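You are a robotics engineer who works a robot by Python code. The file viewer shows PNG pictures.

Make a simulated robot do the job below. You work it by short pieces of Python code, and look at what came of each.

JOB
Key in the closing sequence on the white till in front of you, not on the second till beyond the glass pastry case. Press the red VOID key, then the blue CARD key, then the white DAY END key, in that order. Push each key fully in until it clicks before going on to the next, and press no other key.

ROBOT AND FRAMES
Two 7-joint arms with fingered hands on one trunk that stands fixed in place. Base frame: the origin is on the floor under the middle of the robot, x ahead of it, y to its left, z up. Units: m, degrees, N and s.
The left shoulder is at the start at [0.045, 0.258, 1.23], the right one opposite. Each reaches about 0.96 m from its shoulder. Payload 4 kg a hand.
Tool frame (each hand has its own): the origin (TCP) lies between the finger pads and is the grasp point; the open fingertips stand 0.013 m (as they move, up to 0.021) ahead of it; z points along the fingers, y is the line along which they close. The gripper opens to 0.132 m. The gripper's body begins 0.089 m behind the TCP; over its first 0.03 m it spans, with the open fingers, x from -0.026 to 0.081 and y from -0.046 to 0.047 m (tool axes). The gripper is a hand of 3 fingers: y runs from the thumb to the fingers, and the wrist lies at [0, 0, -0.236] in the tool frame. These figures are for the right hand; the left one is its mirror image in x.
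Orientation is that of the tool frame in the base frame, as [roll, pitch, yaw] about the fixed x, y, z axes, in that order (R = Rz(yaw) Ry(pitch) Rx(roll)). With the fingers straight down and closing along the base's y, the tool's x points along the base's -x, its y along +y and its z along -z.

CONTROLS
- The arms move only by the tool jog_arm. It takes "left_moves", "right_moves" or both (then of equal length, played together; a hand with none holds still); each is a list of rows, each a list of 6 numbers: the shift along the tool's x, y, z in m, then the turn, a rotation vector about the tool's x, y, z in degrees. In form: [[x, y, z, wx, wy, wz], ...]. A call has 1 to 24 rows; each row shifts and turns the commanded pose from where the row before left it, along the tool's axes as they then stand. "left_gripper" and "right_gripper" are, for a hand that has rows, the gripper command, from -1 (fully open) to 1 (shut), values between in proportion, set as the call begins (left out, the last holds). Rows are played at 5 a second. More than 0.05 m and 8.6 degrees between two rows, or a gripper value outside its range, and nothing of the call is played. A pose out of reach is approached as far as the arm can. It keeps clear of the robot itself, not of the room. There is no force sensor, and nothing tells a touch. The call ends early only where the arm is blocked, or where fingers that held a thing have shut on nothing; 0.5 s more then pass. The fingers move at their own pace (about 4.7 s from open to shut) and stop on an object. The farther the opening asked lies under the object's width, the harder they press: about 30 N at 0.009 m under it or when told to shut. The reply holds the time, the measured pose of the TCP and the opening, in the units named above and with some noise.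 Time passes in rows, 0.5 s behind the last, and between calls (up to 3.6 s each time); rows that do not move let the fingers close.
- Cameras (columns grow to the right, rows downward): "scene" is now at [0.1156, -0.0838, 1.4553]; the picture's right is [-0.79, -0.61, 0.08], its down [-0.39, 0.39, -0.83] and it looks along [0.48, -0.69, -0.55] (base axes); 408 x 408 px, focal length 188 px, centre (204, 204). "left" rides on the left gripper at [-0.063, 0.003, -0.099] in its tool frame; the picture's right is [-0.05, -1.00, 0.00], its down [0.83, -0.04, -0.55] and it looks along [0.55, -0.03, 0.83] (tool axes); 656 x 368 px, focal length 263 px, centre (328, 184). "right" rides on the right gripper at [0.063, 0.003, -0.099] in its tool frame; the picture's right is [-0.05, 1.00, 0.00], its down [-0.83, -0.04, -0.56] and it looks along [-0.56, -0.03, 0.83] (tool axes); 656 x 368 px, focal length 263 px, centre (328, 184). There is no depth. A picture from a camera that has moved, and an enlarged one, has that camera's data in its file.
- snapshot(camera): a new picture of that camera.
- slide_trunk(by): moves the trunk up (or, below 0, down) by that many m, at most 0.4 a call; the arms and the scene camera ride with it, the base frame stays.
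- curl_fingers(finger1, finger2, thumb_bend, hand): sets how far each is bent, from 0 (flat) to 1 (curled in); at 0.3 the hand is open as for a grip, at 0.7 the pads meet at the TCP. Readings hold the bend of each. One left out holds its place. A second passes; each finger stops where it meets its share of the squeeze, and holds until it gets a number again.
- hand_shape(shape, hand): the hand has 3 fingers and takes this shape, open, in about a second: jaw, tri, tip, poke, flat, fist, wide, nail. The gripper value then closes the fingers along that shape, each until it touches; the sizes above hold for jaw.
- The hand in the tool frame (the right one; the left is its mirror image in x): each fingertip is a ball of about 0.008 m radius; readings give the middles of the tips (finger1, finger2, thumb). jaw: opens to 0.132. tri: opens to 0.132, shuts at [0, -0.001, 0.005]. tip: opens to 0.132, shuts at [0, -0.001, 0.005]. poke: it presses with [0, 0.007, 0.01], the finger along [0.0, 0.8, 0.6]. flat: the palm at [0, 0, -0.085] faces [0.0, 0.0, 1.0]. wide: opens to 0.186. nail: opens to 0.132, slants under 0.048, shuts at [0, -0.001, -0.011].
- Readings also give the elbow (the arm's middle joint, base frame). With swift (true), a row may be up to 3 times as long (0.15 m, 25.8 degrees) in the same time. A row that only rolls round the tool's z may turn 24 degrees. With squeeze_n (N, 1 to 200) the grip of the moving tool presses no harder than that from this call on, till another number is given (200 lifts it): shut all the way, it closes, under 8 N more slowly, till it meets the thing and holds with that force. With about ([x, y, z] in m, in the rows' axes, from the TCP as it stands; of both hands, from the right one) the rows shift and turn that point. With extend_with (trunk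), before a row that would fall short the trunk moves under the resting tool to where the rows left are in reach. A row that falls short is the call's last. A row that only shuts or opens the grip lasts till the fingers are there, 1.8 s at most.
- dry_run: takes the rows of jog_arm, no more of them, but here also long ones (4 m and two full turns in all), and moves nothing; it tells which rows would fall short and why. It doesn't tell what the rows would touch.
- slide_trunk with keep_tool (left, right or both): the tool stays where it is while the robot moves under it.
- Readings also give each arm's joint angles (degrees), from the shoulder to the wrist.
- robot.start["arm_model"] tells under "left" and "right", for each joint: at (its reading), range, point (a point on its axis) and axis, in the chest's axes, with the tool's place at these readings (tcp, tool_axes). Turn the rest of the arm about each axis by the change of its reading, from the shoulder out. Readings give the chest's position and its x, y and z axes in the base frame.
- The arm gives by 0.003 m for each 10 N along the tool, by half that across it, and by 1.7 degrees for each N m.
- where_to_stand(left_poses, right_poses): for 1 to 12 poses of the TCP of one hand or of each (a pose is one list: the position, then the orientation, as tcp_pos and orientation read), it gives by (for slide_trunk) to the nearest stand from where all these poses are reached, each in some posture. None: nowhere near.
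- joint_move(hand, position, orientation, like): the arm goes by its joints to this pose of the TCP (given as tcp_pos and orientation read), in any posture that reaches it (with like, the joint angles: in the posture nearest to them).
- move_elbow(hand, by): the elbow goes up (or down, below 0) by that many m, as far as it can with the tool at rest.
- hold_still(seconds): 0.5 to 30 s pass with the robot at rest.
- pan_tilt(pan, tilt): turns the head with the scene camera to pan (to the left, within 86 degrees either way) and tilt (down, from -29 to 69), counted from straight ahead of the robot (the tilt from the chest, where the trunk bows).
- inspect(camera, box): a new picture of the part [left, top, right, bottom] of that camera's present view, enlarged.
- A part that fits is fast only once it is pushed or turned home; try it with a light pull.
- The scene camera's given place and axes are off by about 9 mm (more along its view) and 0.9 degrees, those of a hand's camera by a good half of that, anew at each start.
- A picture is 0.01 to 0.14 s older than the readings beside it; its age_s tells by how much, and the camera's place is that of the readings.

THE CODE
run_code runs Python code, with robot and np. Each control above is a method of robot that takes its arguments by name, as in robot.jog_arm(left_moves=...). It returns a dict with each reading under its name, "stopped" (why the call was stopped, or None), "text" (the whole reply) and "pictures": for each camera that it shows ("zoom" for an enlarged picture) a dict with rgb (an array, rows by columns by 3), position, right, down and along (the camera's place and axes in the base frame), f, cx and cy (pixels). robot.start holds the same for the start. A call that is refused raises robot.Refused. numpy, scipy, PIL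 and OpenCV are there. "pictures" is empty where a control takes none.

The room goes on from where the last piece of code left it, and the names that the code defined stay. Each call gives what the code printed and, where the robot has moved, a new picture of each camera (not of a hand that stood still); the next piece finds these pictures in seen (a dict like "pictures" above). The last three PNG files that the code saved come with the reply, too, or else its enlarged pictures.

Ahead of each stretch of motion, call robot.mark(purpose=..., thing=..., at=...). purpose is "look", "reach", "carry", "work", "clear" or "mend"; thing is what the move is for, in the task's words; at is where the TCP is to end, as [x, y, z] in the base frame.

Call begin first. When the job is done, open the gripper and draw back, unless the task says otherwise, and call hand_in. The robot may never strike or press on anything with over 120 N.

Request:
begin()

```text
The code runs in /workdir/runs/start0.
clock: 0.0
left_tcp_pos: [0.4818, -0.0936, 1.1669]
left_orientation: [179.9, -0.2, 180.0]
left_width: 0.1317
left_shape: jaw
left_bend: [0.3, 0.3, 0.3]
left_fingertips: [[-0.012, 0.0737, 0.0053], [0.0119, 0.0746, 0.0044], [0.0002, -0.075, 0.0042]]
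left_joint angles: [105.3, 4.2, -75.4, 71.1, -86.0, 107.2, -21.2]
left_elbow: [0.3792, 0.252, 1.2944]
right_tcp_pos: [0.3543, -0.4473, 1.2429]
right_orientation: [-180.0, 0.0, 180.0]
right_width: 0.1318
right_shape: jaw
right_bend: [0.3, 0.3, 0.3]
right_fingertips: [[0.0119, 0.0739, 0.0051], [-0.011, 0.0745, 0.0051], [-0.0005, -0.0749, 0.0038]]
right_joint angles: [30.7, 111.5, -0.6, 106.3, -63.0, 107.3, 105.6]
right_elbow: [0.0214, -0.5742, 1.3576]
trunk travel left (down, up): [-0.261, 0.201]
chest position: [0.0086, -0.0042, 1.2336]
chest axes: [[0.9942, 0.0002, -0.1076], [0.0, 1.0, 0.0022], [0.1076, -0.0022, 0.9942]]
head pan, tilt: [-52.4, 29.5]
at 0 s; pictures: scene, right, left
```

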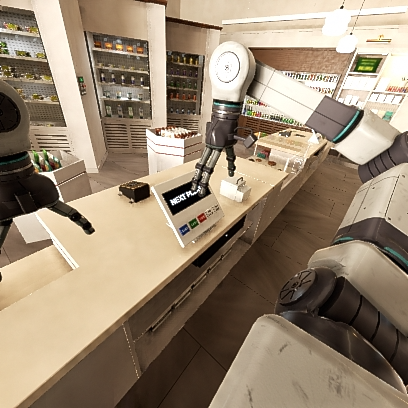

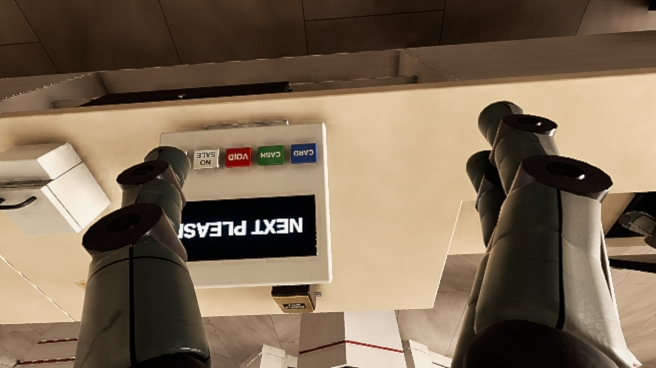

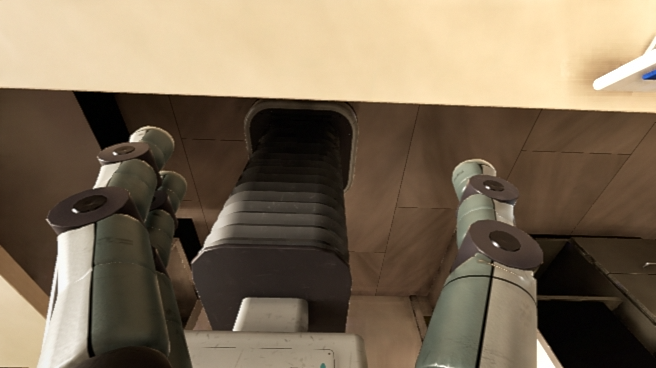

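```python
from PIL import Image
s=robot.start
for k,v in s.items():
    if k not in('pictures',): print(k,v)
for c,p in s['pictures'].items():
    print(c,{k:v for k,v in p.items() if k!='rgb'})
a=robot.inspect(camera='scene',box=[160,180,240,260])
b=robot.inspect(camera='right',box=[140,110,340,210])
za=a['pictures']['zoom'];zb=b['pictures']['zoom']
for z in(za,zb): print({k:v for k,v in z.items() if k!='rgb'},z['rgb'].shape)
Image.fromarray(za['rgb']).save('a.png');Image.fromarray(zb['rgb']).save('b.png')
```

```text
stopped None
text clock: 0.0
left_tcp_pos: [0.4818, -0.0936, 1.1669]
left_orientation: [179.9, -0.2, 180.0]
left_width: 0.1317
left_shape: jaw
left_bend: [0.3, 0.3, 0.3]
left_fingertips: [[-0.012, 0.0737, 0.0053], [0.0119, 0.0746, 0.0044], [0.0002, -0.075, 0.0042]]
left_joint angles: [105.3, 4.2, -75.4, 71.1, -86.0, 107.2, -21.2]
left_elbow: [0.3792, 0.252, 1.2944]
right_tcp_pos: [0.3543, -0.4473, 1.2429]
right_orientation: [-180.0, 0.0, 180.0]
right_width: 0.1318
right_shape: jaw
right_bend: [0.3, 0.3, 0.3]
right_fingertips: [[0.0119, 0.0739, 0.0051], [-0.011, 0.0745, 0.0051], [-0.0005, -0.0749, 0.0038]]
right_joint angles: [30.7, 111.5, -0.6, 106.3, -63.0, 107.3, 105.6]
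right_elbow: [0.0214, -0.5742, 1.3576]
trunk travel left (down, up): [-0.261, 0.201]
chest position: [0.0086, -0.0042, 1.2336]
chest axes: [[0.9942, 0.0002, -0.1076], [0.0, 1.0, 0.0022], [0.1076, -0.0022, 0.9942]]
head pan, tilt: [-52.4, 29.5]
clock 0.0
left_tcp_pos [0.4818, -0.0936, 1.1669]
left_orientation [179.9, -0.2, 180.0]
left_width 0.1317
left_shape jaw
left_bend [0.3, 0.3, 0.3]
left_fingertips [[-0.012, 0.0737, 0.0053], [0.0119, 0.0746, 0.0044], [0.0002, -0.075, 0.0042]]
left_joint angles [105.3, 4.2, -75.4, 71.1, -86.0, 107.2, -21.2]
left_elbow [0.3792, 0.252, 1.2944]
right_tcp_pos [0.3543, -0.4473, 1.2429]
right_orientation [-180.0, 0.0, 180.0]
right_width 0.1318
right_shape jaw
right_bend [0.3, 0.3, 0.3]
right_fingertips [[0.0119, 0.0739, 0.0051], [-0.011, 0.0745, 0.0051], [-0.0005, -0.0749, 0.0038]]
right_joint angles [30.7, 111.5, -0.6, 106.3, -63.0, 107.3, 105.6]
right_elbow [0.0214, -0.5742, 1.3576]
trunk travel left (down, up) [-0.261, 0.201]
chest position [0.0086, -0.0042, 1.2336]
chest axes [[0.9942, 0.0002, -0.1076], [0.0, 1.0, 0.0022], [0.1076, -0.0022, 0.9942]]
head pan, tilt [-52.4, 29.5]
arm_model {'left': {'at': [105.28, 4.17, -75.44, 71.12, -86.0, 107.21, -21.25], 'range': [[-66.0, 170.0], [-23.0, 147.0], [-147.0, 147.0], [2.0, 144.0], [-164.0, 164.0], [-115.0, 115.0], [-172.0, 172.0]], 'point': [[0.0362, 0.1873, 0.0002], [0.0362, 0.2609, 0.0], [0.1341, 0.2683, 0.0271], [0.3627, 0.2553, 0.0985], [0.4285, 0.1614, 0.1437], [0.447, -0.0874, 0.2219], [0.4531, -0.0876, 0.1673]], 'axis': [[-0.0002, -1.0, 0.0022], [-0.2665, 0.0022, 0.9638], [-0.9613, -0.0731, -0.2656], [0.2755, -0.2529, -0.9275], [-0.3116, 0.8892, -0.335], [0.9264, 0.3627, 0.101], [-0.1097, 0.0033, 0.994]], 'slides': [False, False, False, False, False, False, False], 'tcp': [0.4729, -0.0882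, -0.013], 'tool_axes': [[-0.994, -0.0003, -0.1097], [0.0, 1.0, -0.0034], [0.1097, -0.0033, -0.994]]}, 'right': {'at': [30.69, 111.55, -0.58, 106.34, -62.98, 107.29, 105.64], 'range': [[-66.0, 170.0], [-23.0, 147.0], [-147.0, 147.0], [2.0, 144.0], [-164.0, 164.0], [-115.0, 115.0], [-172.0, 172.0]], 'point': [[0.0361, -0.1819, 0.001], [0.036, -0.2555, 0.0012], [0.0168, -0.3502, 0.0335], [-0.0008, -0.5712, 0.1248], [0.1062, -0.5685, 0.186], [0.3119, -0.4403, 0.284], [0.3179, -0.4405, 0.2293]], 'axis': [[-0.0002, -1.0, 0.0022], [-0.8584, -0.0009, -0.513], [-0.1886, -0.9294, 0.3173], [-0.4684, 0.3691, 0.8027], [0.8814, 0.2587, 0.3953], [-0.2678, 0.9629, -0.0331], [0.1097, -0.0036, -0.994]], 'slides': [False, False, False, False, False, False, False], 'tcp': [0.3378, -0.4411, 0.049], 'tool_axes': [[-0.994, -0.0002, -0.1097], [0.0002, 1.0, -0.0036], [0.1097, -0.0036, -0.994]]}}
scene {'position': array([ 0.1156, -0.0838,  1.4553]), 'right': array([-0.7873, -0.6108,  0.0839]), 'down': array([-0.3925,  0.3916, -0.8322]), 'along': array([ 0.4755, -0.6881, -0.548 ]), 'f': 188.3, 'cx': 204.0, 'cy': 204.0, 'age_s': 0.032}
right {'position': array([ 0.2924, -0.4439,  1.341 ]), 'right': array([5.210e-02, 9.987e-01, 7.000e-04]), 'down': array([ 0.8304, -0.0439,  0.5555]), 'along': array([ 0.5548, -0.0284, -0.8315]), 'f': 263.2, 'cx': 328.0, 'cy': 184.0, 'age_s': 0.037}
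left {'position': array([ 0.5427, -0.0915,  1.2666]), 'right': array([ 5.390e-02, -9.985e-01, -7.000e-04]), 'down': array([-0.83  , -0.0452,  0.5559]), 'along': array([-0.5552, -0.0294, -0.8312]), 'f': 263.2, 'cx': 328.0, 'cy': 184.0, 'age_s': 0.031}
{'position': array([ 0.1156, -0.0838,  1.4553]), 'right': array([-0.7873, -0.6108,  0.0839]), 'down': array([-0.3925,  0.3916, -0.8322]), 'along': array([ 0.4755, -0.6881, -0.548 ]), 'f': 960.2, 'cx': 224.4, 'cy': 122.4, 'age_s': 0.032} (408, 408, 3)
{'position': array([ 0.2924, -0.4439,  1.341 ]), 'right': array([5.210e-02, 9.987e-01, 7.000e-04]), 'down': array([ 0.8304, -0.0439,  0.5555]), 'along': array([ 0.5548, -0.0284, -0.8315]), 'f': 863.2, 'cx': 616.6, 'cy': 262.7, 'age_s': 0.037} (368, 656, 3)
at 0 s; pictures: a.png, b.png
```

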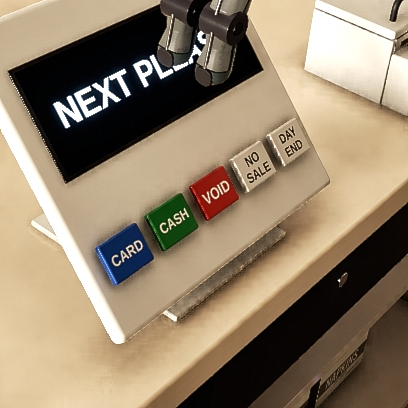

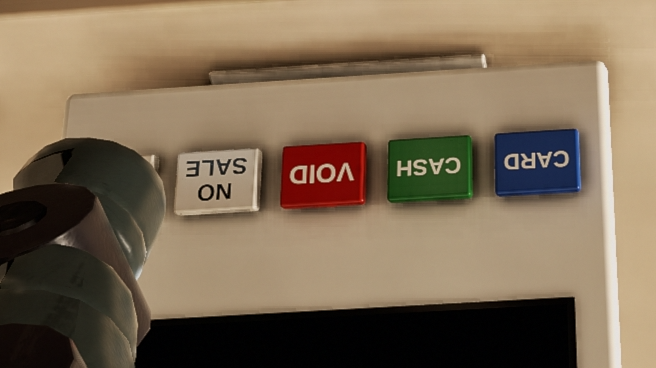

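```python
def zoom(cam,box,name,scale=2):
    z=robot.inspect(camera=cam,box=box)['pictures']['zoom']
    im=Image.fromarray(z['rgb']); im=im.resize((im.width*scale,im.height*scale),Image.LANCZOS); im.save(name)
    z=dict(z); z['scale']=scale
    print({k:v for k,v in z.items() if k!='rgb'},z['rgb'].shape)
    return z
zs=zoom('scene',[174,194,226,246],'a.png')
zr=zoom('right',[180,120,330,204],'b.png')
zl=zoom('left',[556,40,656,96],'c.png',1)
```

```text
{'position': array([ 0.1156, -0.0838,  1.4553]), 'right': array([-0.7873, -0.6108,  0.0839]), 'down': array([-0.3925,  0.3916, -0.8322]), 'along': array([ 0.4755, -0.6881, -0.548 ]), 'f': 1477.3, 'cx': 235.4, 'cy': 78.5, 'age_s': 0.032, 'scale': 2} (408, 408, 3)
{'position': array([ 0.2924, -0.4439,  1.341 ]), 'right': array([5.210e-02, 9.987e-01, 7.000e-04]), 'down': array([ 0.8304, -0.0439,  0.5555]), 'along': array([ 0.5548, -0.0284, -0.8315]), 'f': 1150.9, 'cx': 647.3, 'cy': 280.2, 'age_s': 0.037, 'scale': 2} (368, 656, 3)
{'position': array([ 0.5427, -0.0915,  1.2666]), 'right': array([ 5.390e-02, -9.985e-01, -7.000e-04]), 'down': array([-0.83  , -0.0452,  0.5559]), 'along': array([-0.5552, -0.0294, -0.8312]), 'f': 1726.3, 'cx': -1495.7, 'cy': 945.0, 'age_s': 0.031, 'scale': 1} (368, 656, 3)
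at 0 s; pictures: a.png, b.png, c.png
```

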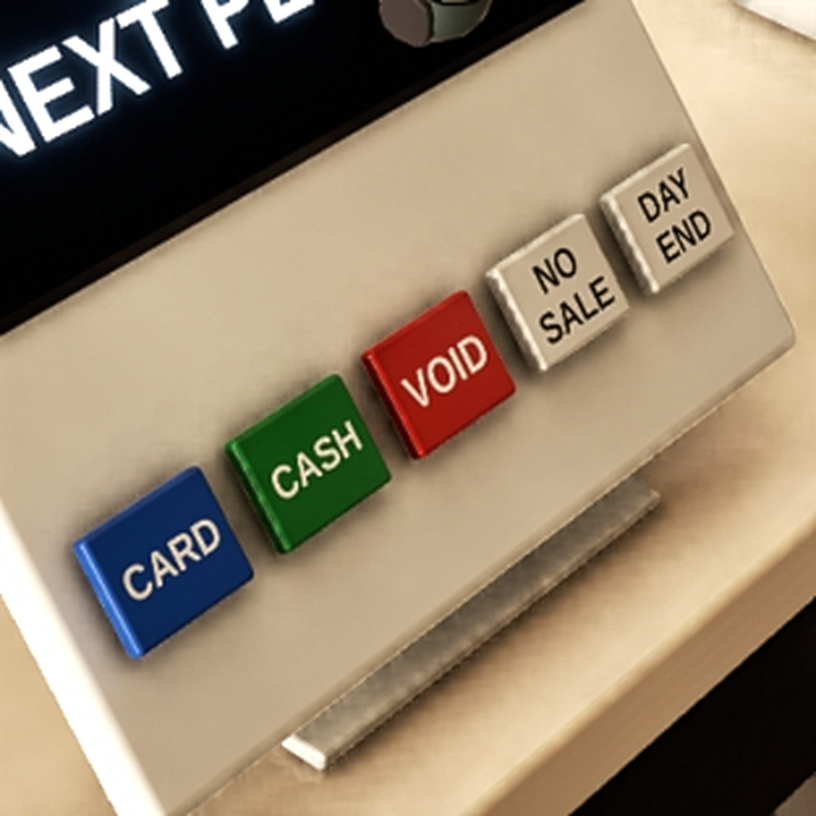

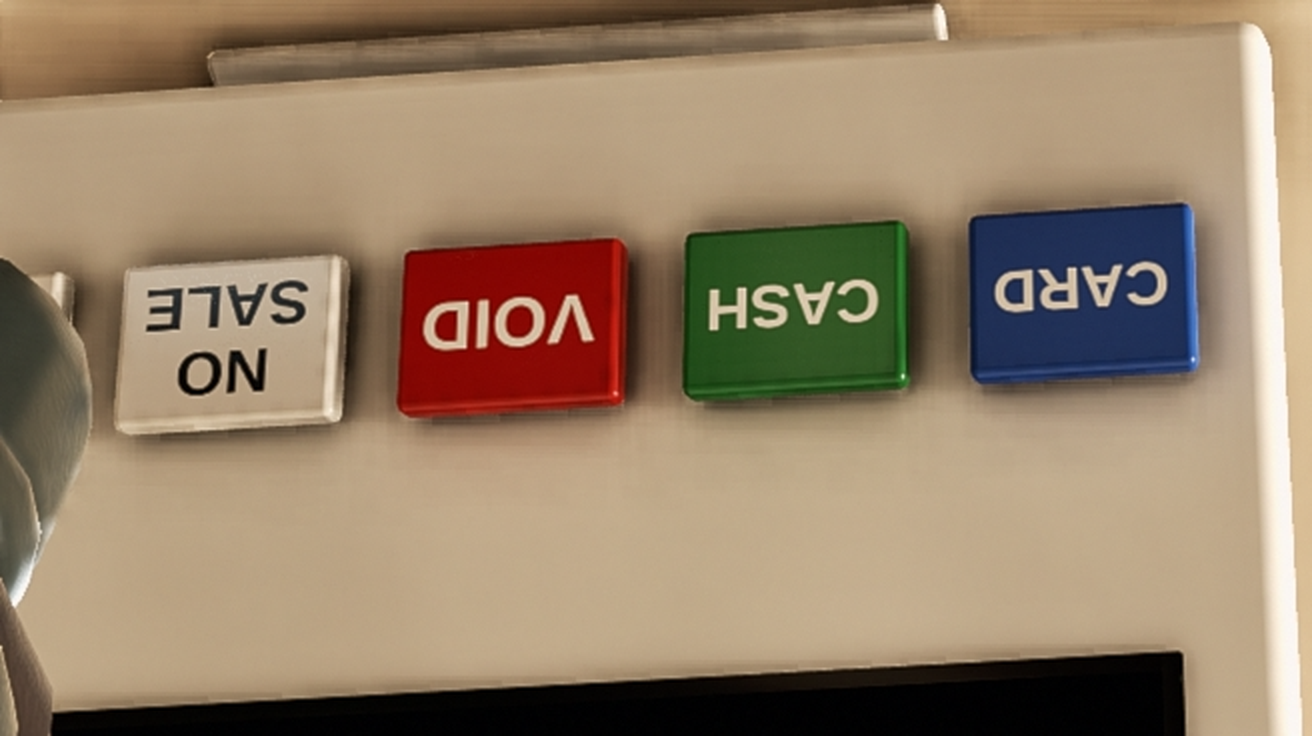

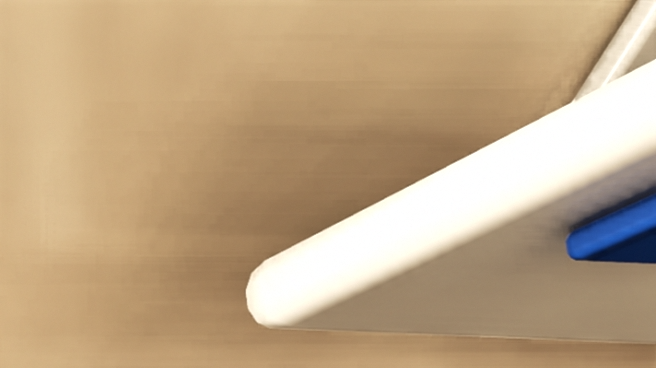

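```python
np.set_printoptions(precision=4,suppress=True)
def ray(p,u,v):
    sc=p.get('scale',1);u=u/sc;v=v/sc
    d=np.array(p['along'])+np.array(p['right'])*(u-p['cx'])/p['f']+np.array(p['down'])*(v-p['cy'])/p['f']
    return np.array(p['position']),d/np.linalg.norm(d)
def tri(*rs):
    A=np.zeros((3,3));b=np.zeros(3)
    for o,d in rs:
        M=np.eye(3)-np.outer(d,d);A+=M;b+=M@o
    x=np.linalg.solve(A,b)
    return x,[round(float(np.linalg.norm(np.cross(x-o,d))),4) for o,d in rs]
S={'CARD':(172,561),'CASH':(317,461),'VOID':(445,371),'NOSALE':(566,291)}
Rr={'CARD':(1081,287),'CASH':(793,304),'VOID':(508,321),'NOSALE':(224,338)}
K={}
for k in S:
    K[k],e=tri(ray(zs,*S[k]),ray(zr,*Rr[k]));print(k,K[k],e)
r0=s['pictures']['right']
print('scr BL',tri(ray(za,66,182),ray(zr,1182,652)))
print('scr TL',tri(ray(za,8,70),ray(r0,317,254.5)))
print('panel BL',tri(ray(za,119,343),ray(zr,1255,25),ray(zl,262,322)))
print('panel BR',tri(ray(za,330,182),ray(zb,69,96)))
print('card BL',tri(ray(zs,139,657),ray(zr,1187,206),ray(zl,575,259)))
print('card BL',tri(ray(zr,1187,206),ray(zl,575,259)))
print('card TL',tri(ray(zs,82,540),ray(zr,1192,360)))
z2=zoom('scene',[140,160,240,260],'a.png')
z3=zoom('right',[100,100,440,300],'b.png')
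```

```text
CARD [ 0.4733 -0.4909  0.979 ] [0.0011, 0.0011]
CASH [ 0.4716 -0.5414  0.9815] [0.0021, 0.0021]
VOID [ 0.4708 -0.5914  0.983 ] [0.0028, 0.0028]
NOSALE [ 0.4698 -0.6418  0.9838] [0.0041, 0.0041]
scr BL (array([ 0.518 , -0.4742,  1.0298]), [0.0005, 0.0005])
scr TL (array([ 0.5722, -0.4729,  1.0985]), [0.003, 0.003])
panel BL (array([ 0.4645, -0.4666,  0.8972]), [0.0109, 0.0081, 0.0074])
panel BR (array([ 0.4447, -0.7309,  0.9312]), [0.0057, 0.0057])
card BL (array([ 0.4853, -0.4818,  0.9336]), [0.0124, 0.0084, 0.0078])
card BL (array([ 0.4879, -0.4768,  0.9277]), [0.0042, 0.0042])
card TL (array([ 0.4832, -0.4714,  0.9912]), [0.0, 0.0])
{'position': array([ 0.1156, -0.0838,  1.4553]), 'right': array([-0.7873, -0.6108,  0.0839]), 'down': array([-0.3925,  0.3916, -0.8322]), 'along': array([ 0.4755, -0.6881, -0.548 ]), 'f': 768.2, 'cx': 261.1, 'cy': 179.5, 'age_s': 0.032, 'scale': 2} (408, 408, 3)
{'position': array([ 0.2924, -0.4439,  1.341 ]), 'right': array([0.0521, 0.9987, 0.0007]), 'down': array([ 0.8304, -0.0439,  0.5555]), 'along': array([ 0.5548, -0.0284, -0.8315]), 'f': 484.2, 'cx': 434.7, 'cy': 154.6, 'age_s': 0.037, 'scale': 2} (368, 656, 3)
at 0 s; pictures: a.png, b.png
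```

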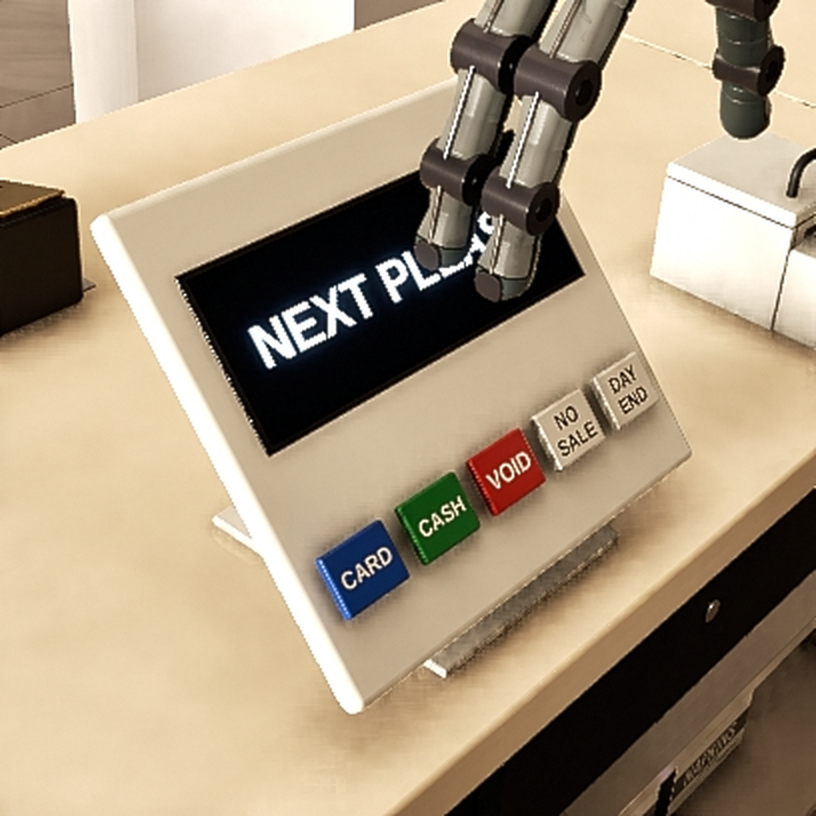

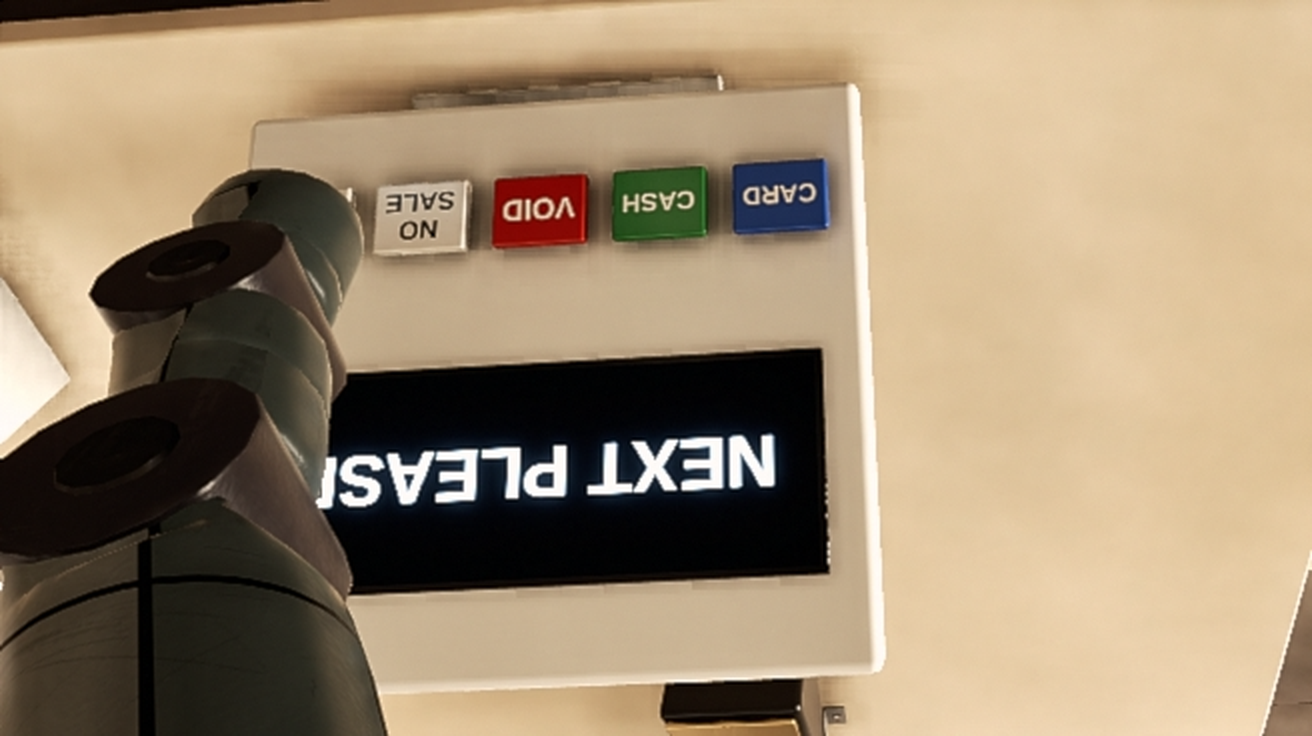

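```python
from scipy.spatial.transform import Rotation as Rot
from PIL import ImageDraw
def Rm(o): return Rot.from_euler('xyz',o,degrees=True).as_matrix()
def proj(p,X):
    d=np.array(X)-np.array(p['position']);sc=p.get('scale',1)
    w=d@np.array(p['along'])
    return np.array([(p['cx']+p['f']*(d@np.array(p['right']))/w)*sc,(p['cy']+p['f']*(d@np.array(p['down']))/w)*sc]),w
def tips(r,h): return [np.array(r[h+'_tcp_pos'])+Rm(r[h+'_orientation'])@np.array(t) for t in r[h+'_fingertips']]
def overlay(z,name,pts,rad=0.008):
    im=Image.open(name).convert('RGB');d=ImageDraw.Draw(im)
    for X in pts:
        (u,v),w=proj(z,X);rr=rad*z['f']*z.get('scale',1)/w
        if w>0:
            d.ellipse([u-rr,v-rr,u+rr,v+rr],outline=(255,0,255));d.ellipse([u-1,v-1,u+1,v+1],fill=(255,0,255));print(name,round(u,1),round(v,1),round(rr,1))
    im.save(name)
z4=zoom('scene',[184,144,244,204],'a.png');overlay(z4,'a.png',tips(s,'right'))
z5=zoom('scene',[50,190,110,250],'b.png');overlay(z5,'b.png',tips(s,'left'))
r0=dict(s['pictures']['right']);r0s=dict(r0,scale=2)
Image.fromarray(r0['rgb']).resize((1312,736),Image.LANCZOS).save('c.png');overlay(r0s,'c.png',tips(s,'right'))
```

```text
{'position': array([ 0.1156, -0.0838,  1.4553]), 'right': array([-0.7873, -0.6108,  0.0839]), 'down': array([-0.3925,  0.3916, -0.8322]), 'along': array([ 0.4755, -0.6881, -0.548 ]), 'f': 1280.3, 'cx': 136.0, 'cy': 408.0, 'age_s': 0.032, 'scale': 2} (408, 408, 3)
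a.png 152.3 687.3 48.1
a.png 47.4 639.1 46.9
a.png 566.1 405.2 38.4
{'position': array([ 0.1156, -0.0838,  1.4553]), 'right': array([-0.7873, -0.6108,  0.0839]), 'down': array([-0.3925,  0.3916, -0.8322]), 'along': array([ 0.4755, -0.6881, -0.548 ]), 'f': 1280.3, 'cx': 1047.2, 'cy': 95.2, 'age_s': 0.032, 'scale': 2} (408, 408, 3)
b.png -1024.2 1233.9 69.0
b.png -996.2 1360.2 72.1
b.png 393.5 625.6 52.2
c.png 1000.2 278.8 37.8
c.png 972.7 368.4 33.9
c.png 331.2 362.1 34.6
at 0 s; pictures: a.png, b.png, c.png
```

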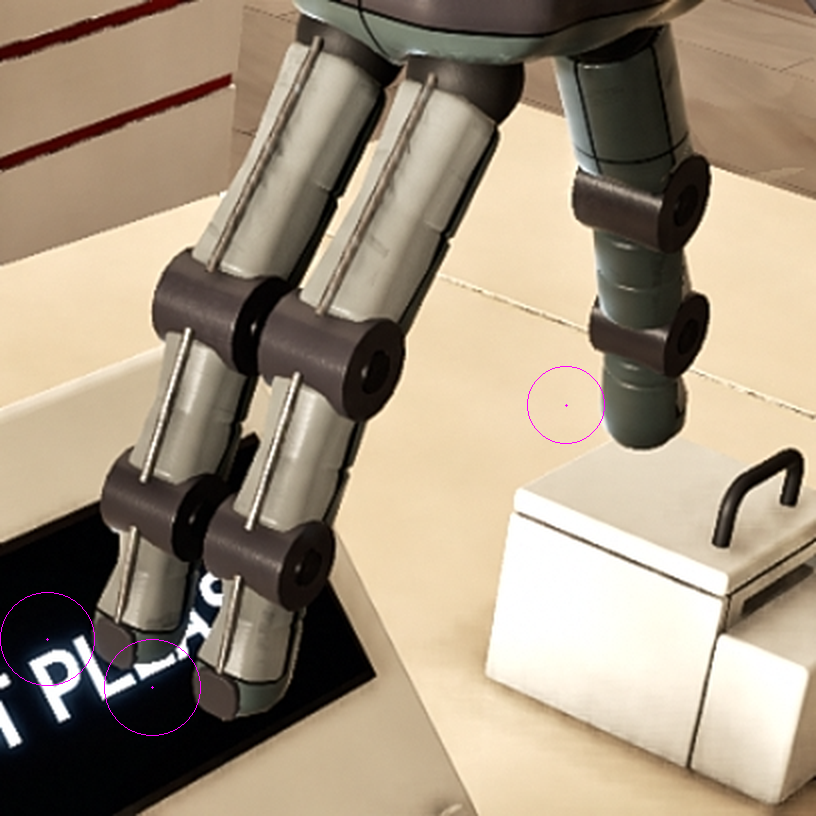

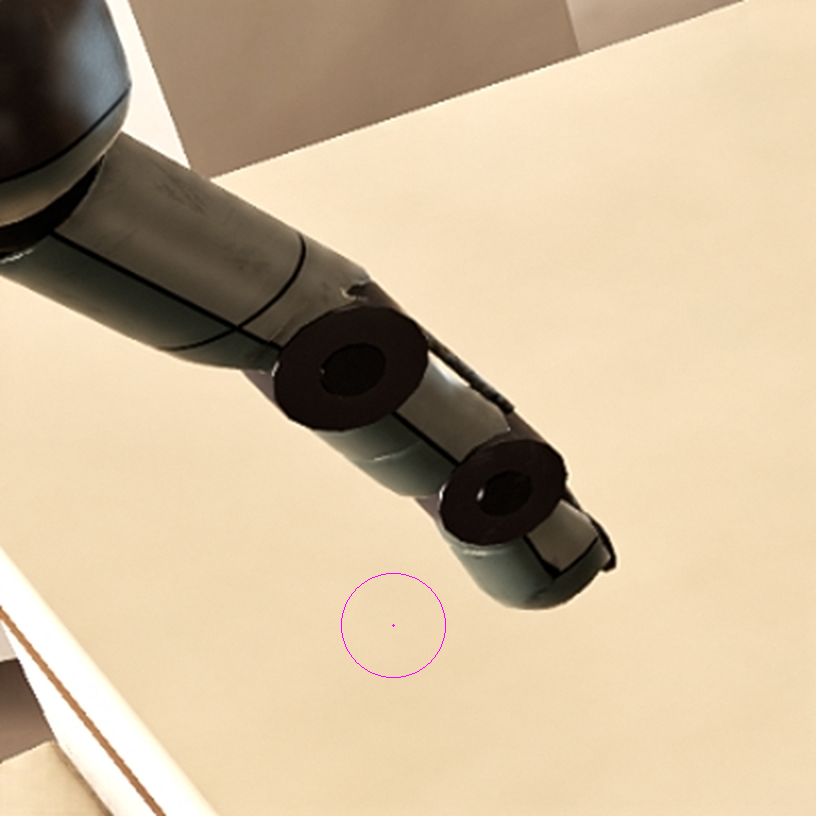

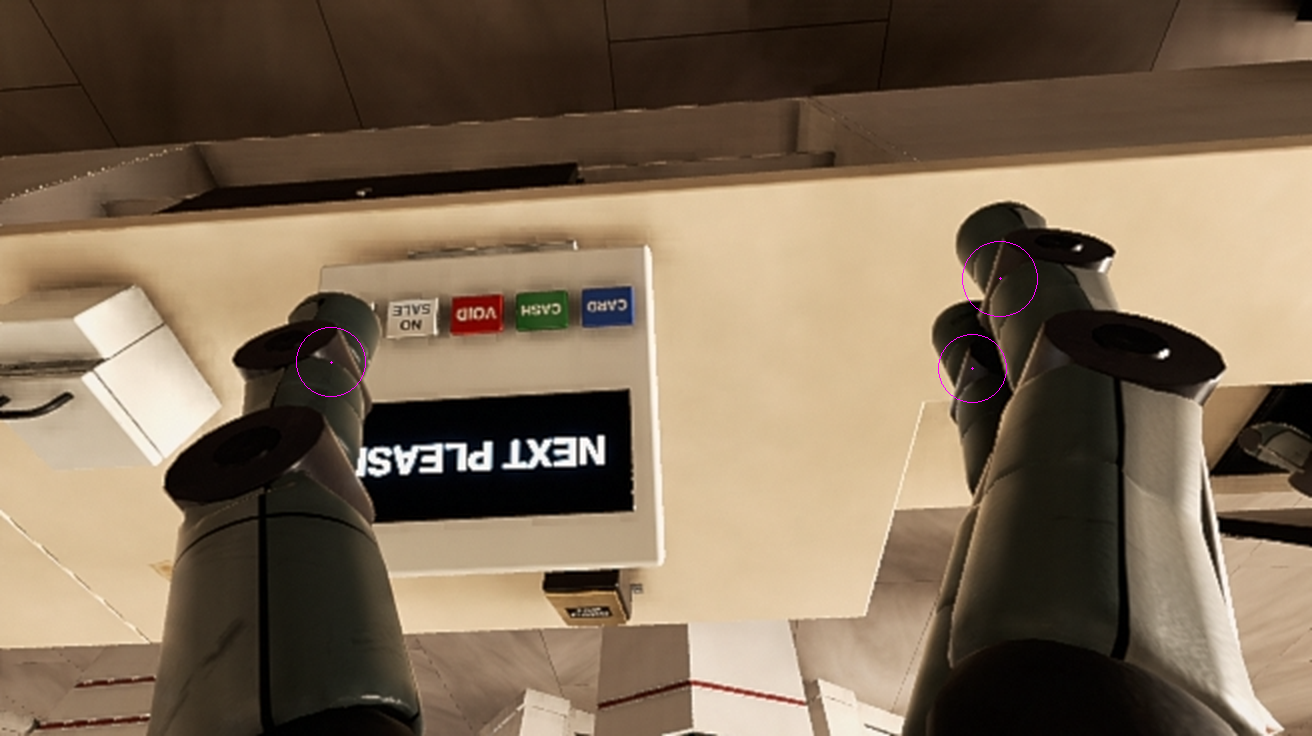

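```python
from scipy.optimize import least_squares
l0=s['pictures']['left']
def corr(p,c):
    B=np.array([p['right'],p['down'],p['along']]).T
    B2=B@Rot.from_rotvec(c[3:6]).as_matrix()
    q=dict(p);q['position']=np.array(p['position'])+B@c[:3];q['right'],q['down'],q['along']=B2.T
    return q
tr=tips(s,'right');tl=tips(s,'left')
known=[('scene',z4,tr[0],(247,668),8),('scene',z4,tr[1],(143,619),8),('scene',z4,tr[2],(644,410),6),('scene',z5,tl[2],(540,555),10),
('right',r0s,tr[0],(1002,244),5),('right',r0s,tr[1],(972,337),5),('right',r0s,tr[2],(337,329),5),
('left',l0,tl[0],(152,146),3),('left',l0,tl[1],(168,189),3),('left',l0,tl[2],(474,178),3)]
obs=[]
for k in S:
    obs+= [('scene',zs,k,S[k],3),('right',zr,k,Rr[k],3)]
obs+=[('scene',zs,'DAYEND',(674,216),3),
('scene',z2,'sBL',(270,456),2),('right',z3,'sBL',(822,348),2),
('scene',z2,'sTL',(176,277),2),('right',z3,'sTL',(830,573),2),
('scene',z2,'sBR',(585,275),2),
('scene',z2,'pBL',(354,713),4),('right',z3,'pBL',(857,84),3),('left',zl,'pBL',(262,324),10),
('scene',z2,'pBR',(693,456),3),('right',z3,'pBR',(254,122),3),
('scene',z2,'pTL',(100,215),4),('right',z3,'pTL',(883,672),4),
('scene',zs,'cBL',(139,659),4),('right',zr,'cBL',(1189,204),4),('left',zl,'cBL',(573,260),6)]
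cams=['scene','right','left']
def model(x):
    c={n:x[6*i:6*i+6] for i,n in enumerate(cams)}
    O=x[18:21];yaw,sl,pitch,h,sw,s0,s1,pw,p0,p1,kw,kh=x[21:33]
    Rz=Rot.from_euler('z',yaw).as_matrix()
    e=Rz@np.array([0,1,0]);u=Rz@np.array([np.cos(sl),0,np.sin(sl)]);n=Rz@np.array([-np.sin(sl),0,np.cos(sl)])
    P={k:O+e*pitch*(2-i) for i,k in enumerate(['CARD','CASH','VOID','NOSALE','DAYEND'])}
    B=O-h*n
    P.update(sBL=B+e*sw+u*s0+.001*n,sBR=B-e*sw+u*s0+.001*n,sTL=B+e*sw+u*s1+.001*n,sTR=B-e*sw+u*s1+.001*n,pBL=B+e*pw+u*p0,pBR=B-e*pw+u*p0,pTL=B+e*pw+u*p1,pTR=B-e*pw+u*p1,cBL=P['CARD']+e*kw-u*kh)
    return c,P,e,u,n
def res(x):
    c,P,e,u,n=model(x);r=[]
    for cam,p,X,uv,sg in known: r+=list((proj(corr(p,c[cam]),X)[0]-uv)/sg)
    for cam,p,k,uv,sg in obs: r+=list((proj(corr(p,c[cam]),P[k])[0]-uv)/sg)
    for cam in cams:
        f=1 if cam=='scene' else .6
        r+=list(c[cam][:3]/(.008*f))+list(c[cam][3:]/np.radians(.8*f))
    r.append((x[24]-.007)/.004)
    return np.array(r)
x0=np.r_[np.zeros(18),.48,-.59,.95,0,.9,.05,.007,.12,.06,.15,.14,-.06,.19,.02,.017]
def fit(x0):
    f=least_squares(res,x0,x_scale=.01);sd=np.sqrt(np.diag(np.linalg.inv(f.jac.T@f.jac)))
    c,P,e,u,n=model(f.x)
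    print('cost',f.cost,len(f.fun));
    for k in c: print(k,c[k][:3],np.degrees(c[k][3:]))
    print(f.x[18:],sd[18:],np.degrees(f.x[21:23]))
    for k in P: print(k,P[k])
    print(np.round(f.fun,1))
    return f.x
X=fit(x0)
```

```text
cost 12.054336554440528 87
scene [-0.0083  0.0048 -0.0112] [ 0.1883 -0.8483 -1.2242]
right [-0.0004  0.0062 -0.0012] [-0.6768 -0.1431  0.1462]
left [ 0.0038 -0.0026 -0.0038] [-0.1724 -0.3369  0.5297]
[ 0.5028 -0.6094  0.9495  0.0098  0.8652  0.0561  0.0086  0.1289  0.0715
  0.1684  0.1491 -0.058   0.2087  0.0218  0.0162] [0.0022 0.0028 0.0026 0.0056 0.0113 0.0005 0.001  0.0012 0.0008 0.0012
 0.0014 0.001  0.0018 0.0008 0.0007] [ 0.5639 49.5721]
CARD [ 0.5017 -0.4972  0.9495]
CASH [ 0.5023 -0.5533  0.9495]
VOID [ 0.5028 -0.6094  0.9495]
NOSALE [ 0.5034 -0.6655  0.9495]
DAYEND [ 0.5039 -0.7216  0.9495]
sBL [ 0.5537 -0.4799  0.9989]
sBR [ 0.5562 -0.7378  0.9989]
sTL [ 0.6166 -0.4793  1.0727]
sTR [ 0.6191 -0.7372  1.0727]
pBL [ 0.4703 -0.4606  0.8997]
pBR [ 0.4732 -0.7588  0.8997]
pTL [ 0.6432 -0.4589  1.1027]
pTR [ 0.6462 -0.7571  1.1027]
cBL [ 0.491  -0.4755  0.9372]
[-0.3  0.2 -0.1  0.3  0.4 -0.6 -0.4 -0.1 -0.2 -0.1  0.3 -0.3  0.1  0.3
  0.4 -0.9 -0.6 -0.1  0.6  0.6 -0.1 -0.1 -0.   0.1 -0.5  0.3  0.   0.1
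  0.4  0.4 -0.1  0.1 -0.2 -0.1  0.4 -0.1  0.2 -0.  -0.9  0.6  0.1  0.
  0.4 -0.1 -0.5  0.1 -0.3 -0.1  0.7 -0.  -0.3  0.  -0.9 -0.2 -0.1 -1.
 -0.6  0.   0.7 -0.1 -0.4  0.2  0.4 -0.2  0.5 -0.2  0.3  0.3 -1.   0.6
 -1.4  0.2 -1.1 -1.5 -0.1  1.3 -0.2 -1.4 -0.3  0.3  0.8 -0.5 -0.8 -0.4
 -0.7  1.1  0.4]
at 0 s; pictures: none, as the robot has not moved
```

```python
c,P,e,u,n=model(X)
robot.mark(purpose='reach',thing='red VOID key',at=(P['VOID']+0.06*n).tolist())
r=robot.hand_shape(shape='poke',hand='right');print(r['text'])
z6=zoom('scene',[170,120,260,210],'a.png');overlay(corr(z6,c['scene']),'a.png',tips(r,'right'))
r1=robot.snapshot(camera='right')['pictures']['right'];r1s=dict(r1,scale=2)
Image.fromarray(r1['rgb']).resize((1312,736),Image.LANCZOS).save('c.png');overlay(corr(r1s,c['right']),'c.png',tips(r,'right'))
```

```text
clock: 1.6
left_tcp_pos: [0.482, -0.0932, 1.1665]
left_orientation: [179.9, -0.2, 180.0]
left_width: 0.1317
left_shape: jaw
left_bend: [0.3, 0.3, 0.3]
left_fingertips: [[-0.012, 0.0737, 0.0053], [0.0119, 0.0746, 0.0044], [0.0002, -0.075, 0.0042]]
left_joint angles: [105.2, 4.2, -75.5, 71.1, -86.0, 107.2, -21.3]
left_elbow: [0.3794, 0.2535, 1.295]
right_tcp_pos: [0.3539, -0.4475, 1.2428]
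right_orientation: [179.9, 0.0, 180.0]
right_width: 0.0
right_shape: poke
right_bend: [0.72, 0.72, 1.0]
right_fingertips: [[0.0118, 0.0165, -0.0179], [-0.0121, 0.0155, -0.018], [0.0, 0.0255, -0.0147]]
right_joint angles: [30.8, 111.5, -0.7, 106.3, -63.0, 107.4, 105.6]
right_elbow: [0.0218, -0.5725, 1.3541]
trunk travel left (down, up): [-0.261, 0.201]
chest position: [0.0086, -0.0042, 1.2336]
chest axes: [[0.9942, 0.0002, -0.1076], [0.0, 1.0, 0.0022], [0.1076, -0.0022, 0.9942]]
head pan, tilt: [-52.4, 29.5]
{'position': array([ 0.1156, -0.0838,  1.4553]), 'right': array([-0.7873, -0.6108,  0.0839]), 'down': array([-0.3925,  0.3916, -0.8322]), 'along': array([ 0.4755, -0.6881, -0.548 ]), 'f': 853.5, 'cx': 154.1, 'cy': 380.8, 'age_s': 0.036, 'scale': 2} (408, 408, 3)
a.png 433.3 520.3 29.4
a.png 366.3 490.0 28.7
a.png 377.7 525.5 29.3
c.png 746.0 308.0 44.3
c.png 736.5 411.5 38.8
c.png 787.0 351.2 40.5
at 2 s; pictures: scene, right, a.png, c.png
```

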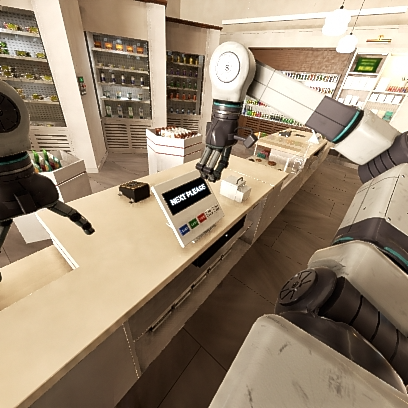

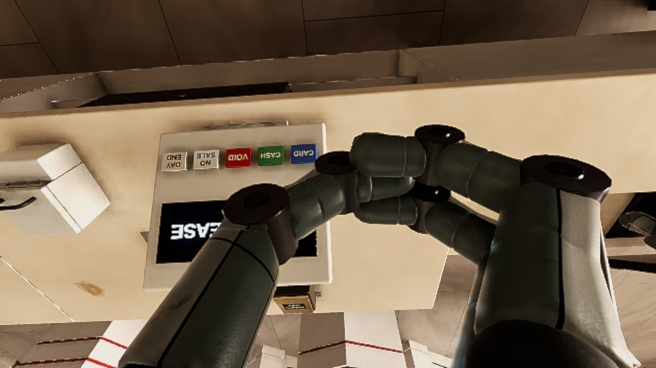

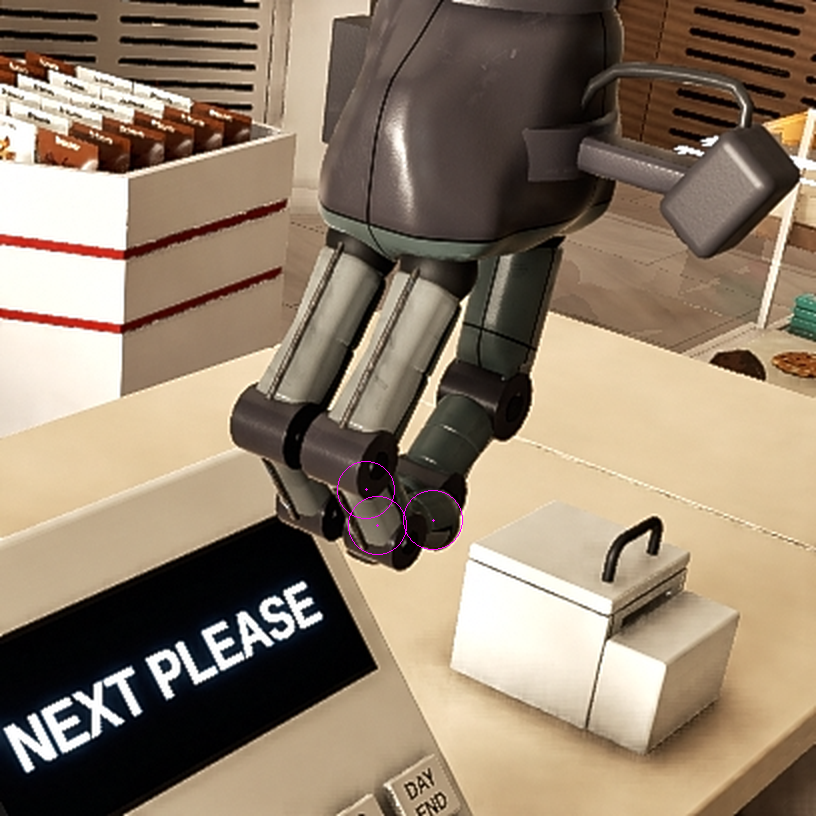

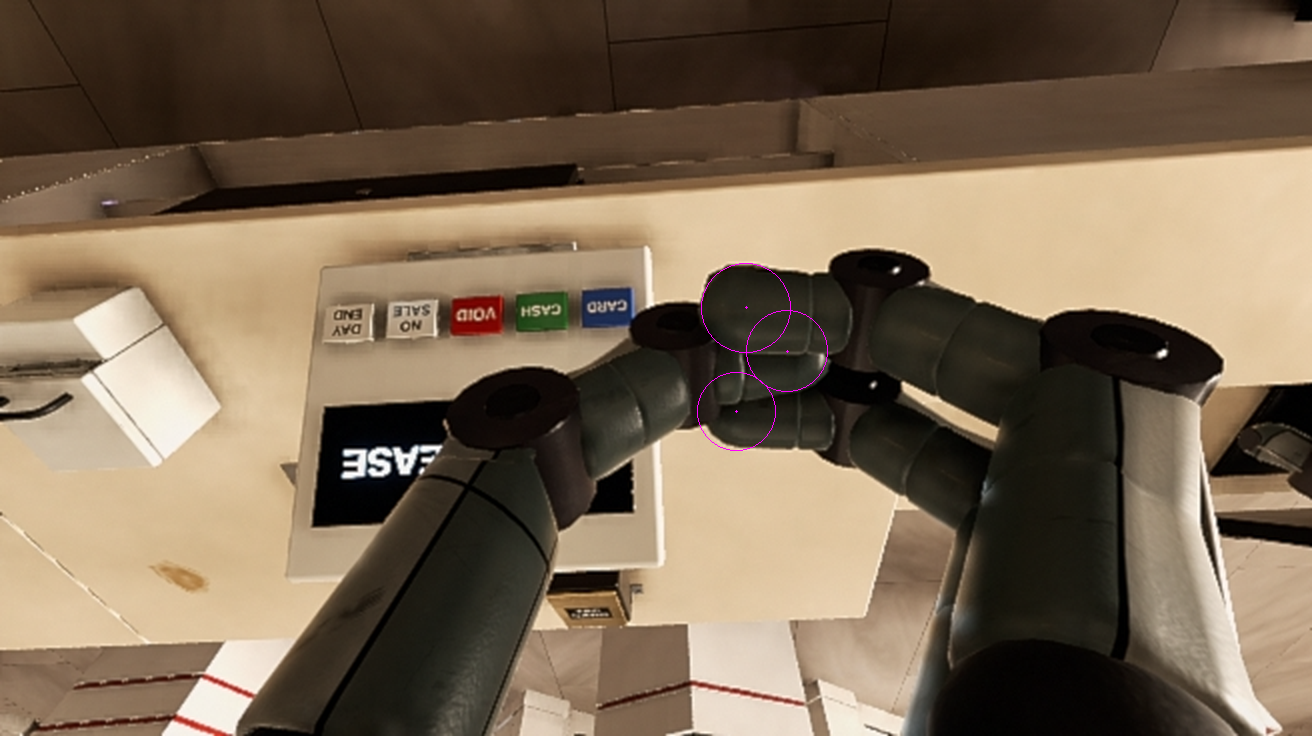

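```python
r=robot.snapshot(camera='right');print(r['text']);print(r.keys())
z7=zoom('right',[280,90,520,250],'b.png')
```

```text
taken
dict_keys(['stopped', 'text', 'taken', 'pictures'])
{'position': array([ 0.2921, -0.4442,  1.3409]), 'right': array([0.0521, 0.9987, 0.0016]), 'down': array([ 0.8309, -0.0444,  0.5546]), 'along': array([ 0.554 , -0.0276, -0.8321]), 'f': 605.3, 'cx': 162.4, 'cy': 216.2, 'age_s': 0.041, 'scale': 2} (368, 656, 3)
at 2 s; pictures: b.png
```

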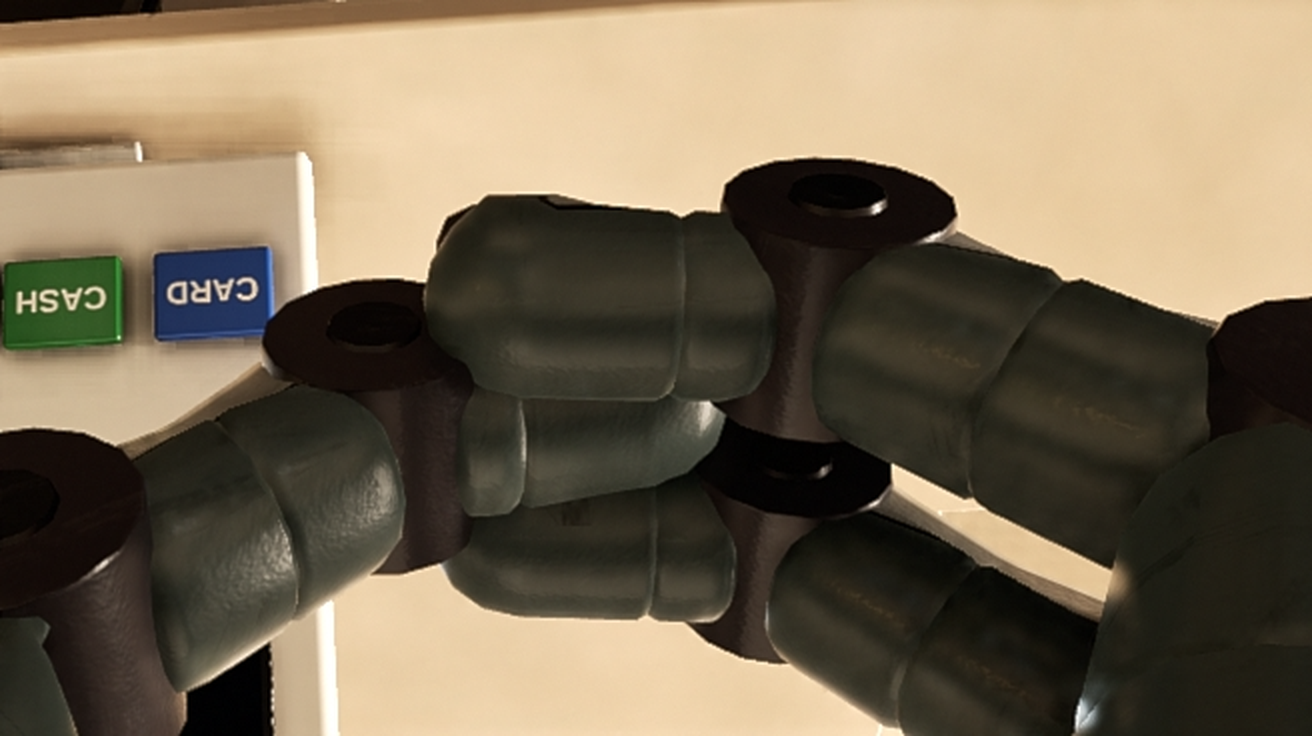

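```python
robot.mark(purpose='reach',thing='red VOID key',at=(P['VOID']+0.06*n).tolist())
r=robot.curl_fingers(thumb_bend=0.0,hand='right')
def show(r):
    print('stopped',r['stopped'])
    for k in r:
        if k.startswith('right_') or k in('clock','chest position'): print(k,r[k])
show(r)
z6=zoom('scene',[170,120,260,210],'a.png');overlay(corr(z6,c['scene']),'a.png',tips(r,'right'))
r1=robot.snapshot(camera='right')['pictures']['right'];r1s=dict(r1,scale=2)
Image.fromarray(r1['rgb']).resize((1312,736),Image.LANCZOS).save('c.png');overlay(corr(r1s,c['right']),'c.png',tips(r,'right'))
```

```text
stopped None
clock 3.5
right_tcp_pos [0.3512, -0.4449, 1.2427]
right_orientation [179.9, 0.0, 180.0]
right_width 0.0
right_shape fingers
right_bend [0.74, 0.74, 0.99]
right_fingertips [[0.0126, 0.0146, -0.0208], [-0.0122, 0.0135, -0.0215], [0.0003, 0.0221, -0.0193]]
right_joint angles [31.0, 111.6, -0.6, 106.5, -62.8, 107.5, 105.8]
right_elbow [0.0218, -0.5733, 1.359]
chest position [0.0086, -0.0041, 1.2335]
{'position': array([ 0.1155, -0.0837,  1.4554]), 'right': array([-0.7873, -0.6108,  0.0839]), 'down': array([-0.3924,  0.3915, -0.8323]), 'along': array([ 0.4755, -0.6882, -0.548 ]), 'f': 853.5, 'cx': 154.1, 'cy': 380.8, 'age_s': 0.028, 'scale': 2} (408, 408, 3)
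a.png 443.5 516.4 29.6
a.png 373.6 482.8 28.9
a.png 390.0 513.8 29.5
c.png 740.9 302.0 45.4
c.png 731.4 414.1 39.7
c.png 776.9 354.2 41.9
at 4 s; pictures: scene, a.png, c.png
```

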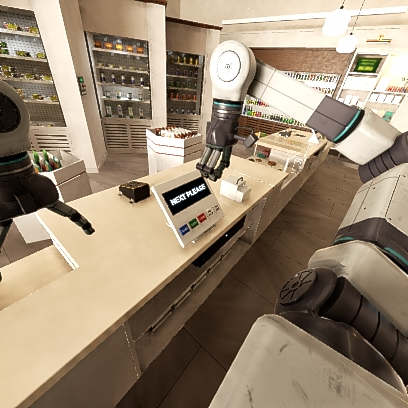

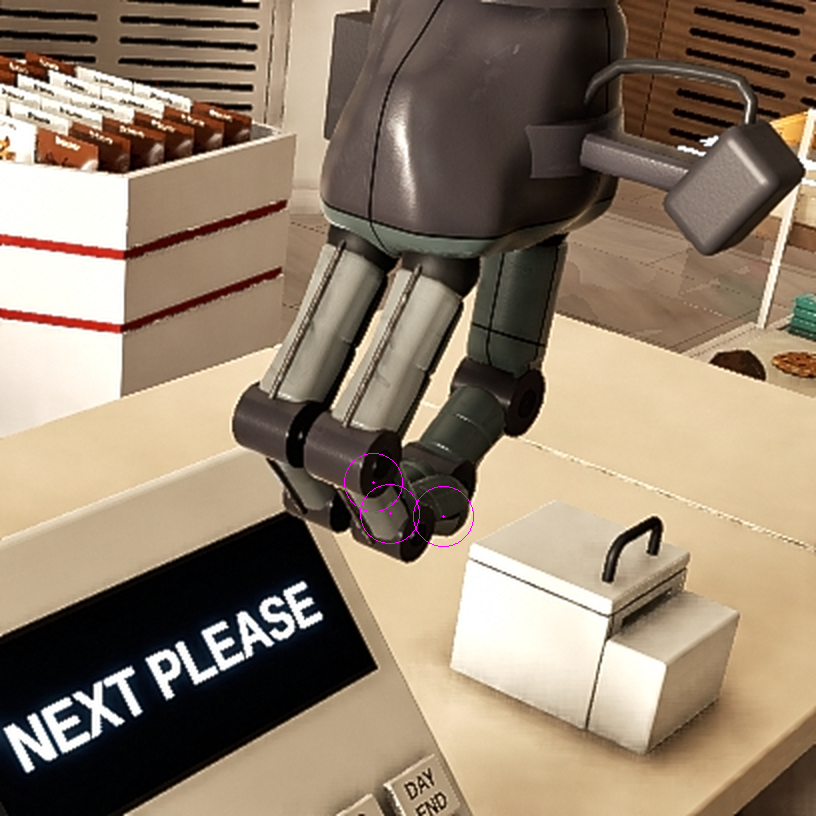

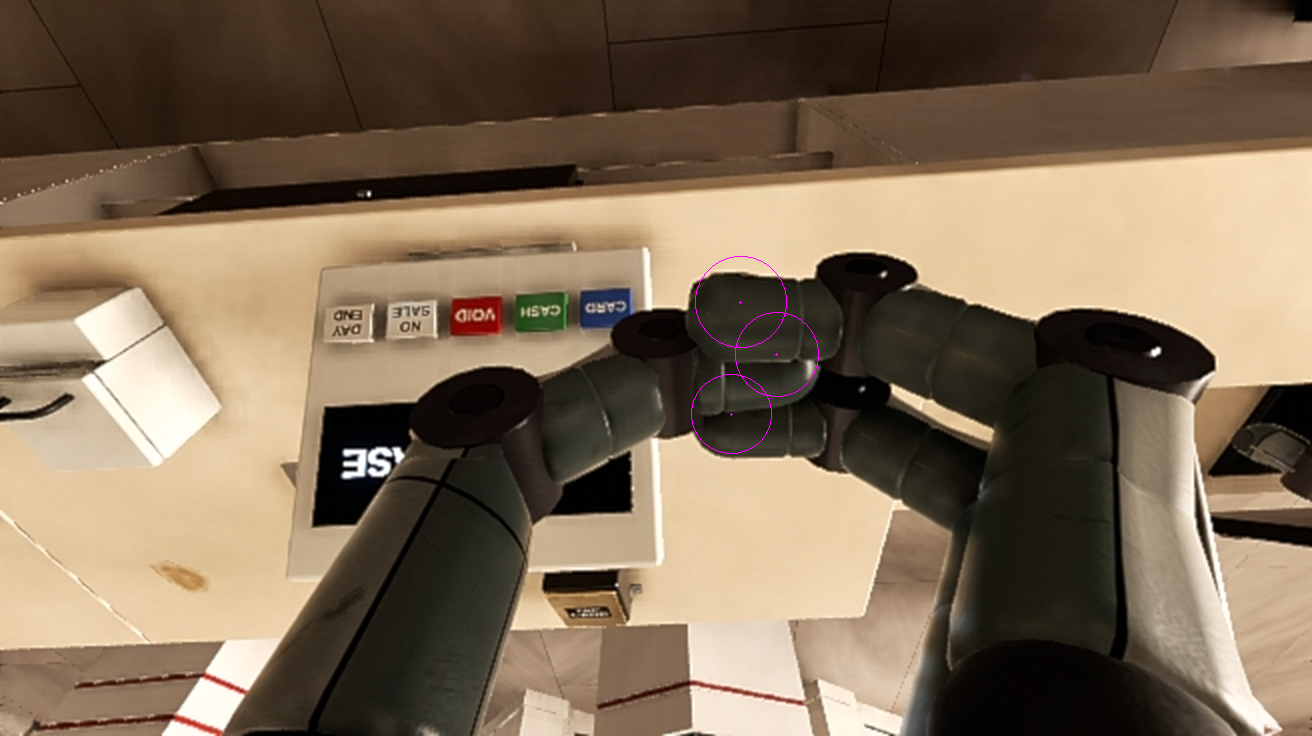

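```python
robot.mark(purpose='mend',thing='thumb caught between the fingers',at=r['right_tcp_pos'])
r=robot.curl_fingers(finger1=0.3,finger2=0.3,thumb_bend=0.0,hand='right')
show(r)
z6=zoom('scene',[170,120,260,210],'a.png');overlay(corr(z6,c['scene']),'a.png',tips(r,'right'))
r1=robot.snapshot(camera='right')['pictures']['right'];r1s=dict(r1,scale=2)
Image.fromarray(r1['rgb']).resize((1312,736),Image.LANCZOS).save('c.png');overlay(corr(r1s,c['right']),'c.png',tips(r,'right'))
```

```text
stopped None
clock 4.8
right_tcp_pos [0.3515, -0.4446, 1.2431]
right_orientation [179.9, 0.0, 180.0]
right_width 0.0086
right_shape fingers
right_bend [0.67, 0.67, 0.81]
right_fingertips [[0.0111, 0.0204, -0.0076], [-0.0121, 0.0202, -0.0066], [0.0, -0.0002, 0.0006]]
right_joint angles [30.8, 111.7, -0.5, 106.4, -62.7, 107.5, 105.8]
right_elbow [0.0218, -0.5733, 1.359]
chest position [0.0086, -0.0042, 1.2336]
{'position': array([ 0.1156, -0.0838,  1.4553]), 'right': array([-0.7873, -0.6108,  0.0839]), 'down': array([-0.3925,  0.3916, -0.8322]), 'along': array([ 0.4755, -0.6881, -0.548 ]), 'f': 853.5, 'cx': 154.1, 'cy': 380.8, 'age_s': 0.037, 'scale': 2} (408, 408, 3)
a.png 418.9 562.8 29.4
a.png 352.0 536.6 28.7
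a.png 426.1 553.6 28.0
c.png 761.0 277.2 40.3
c.png 753.5 370.6 35.6
c.png 659.9 312.1 35.7
at 5 s; pictures: scene, right, a.png, c.png
```

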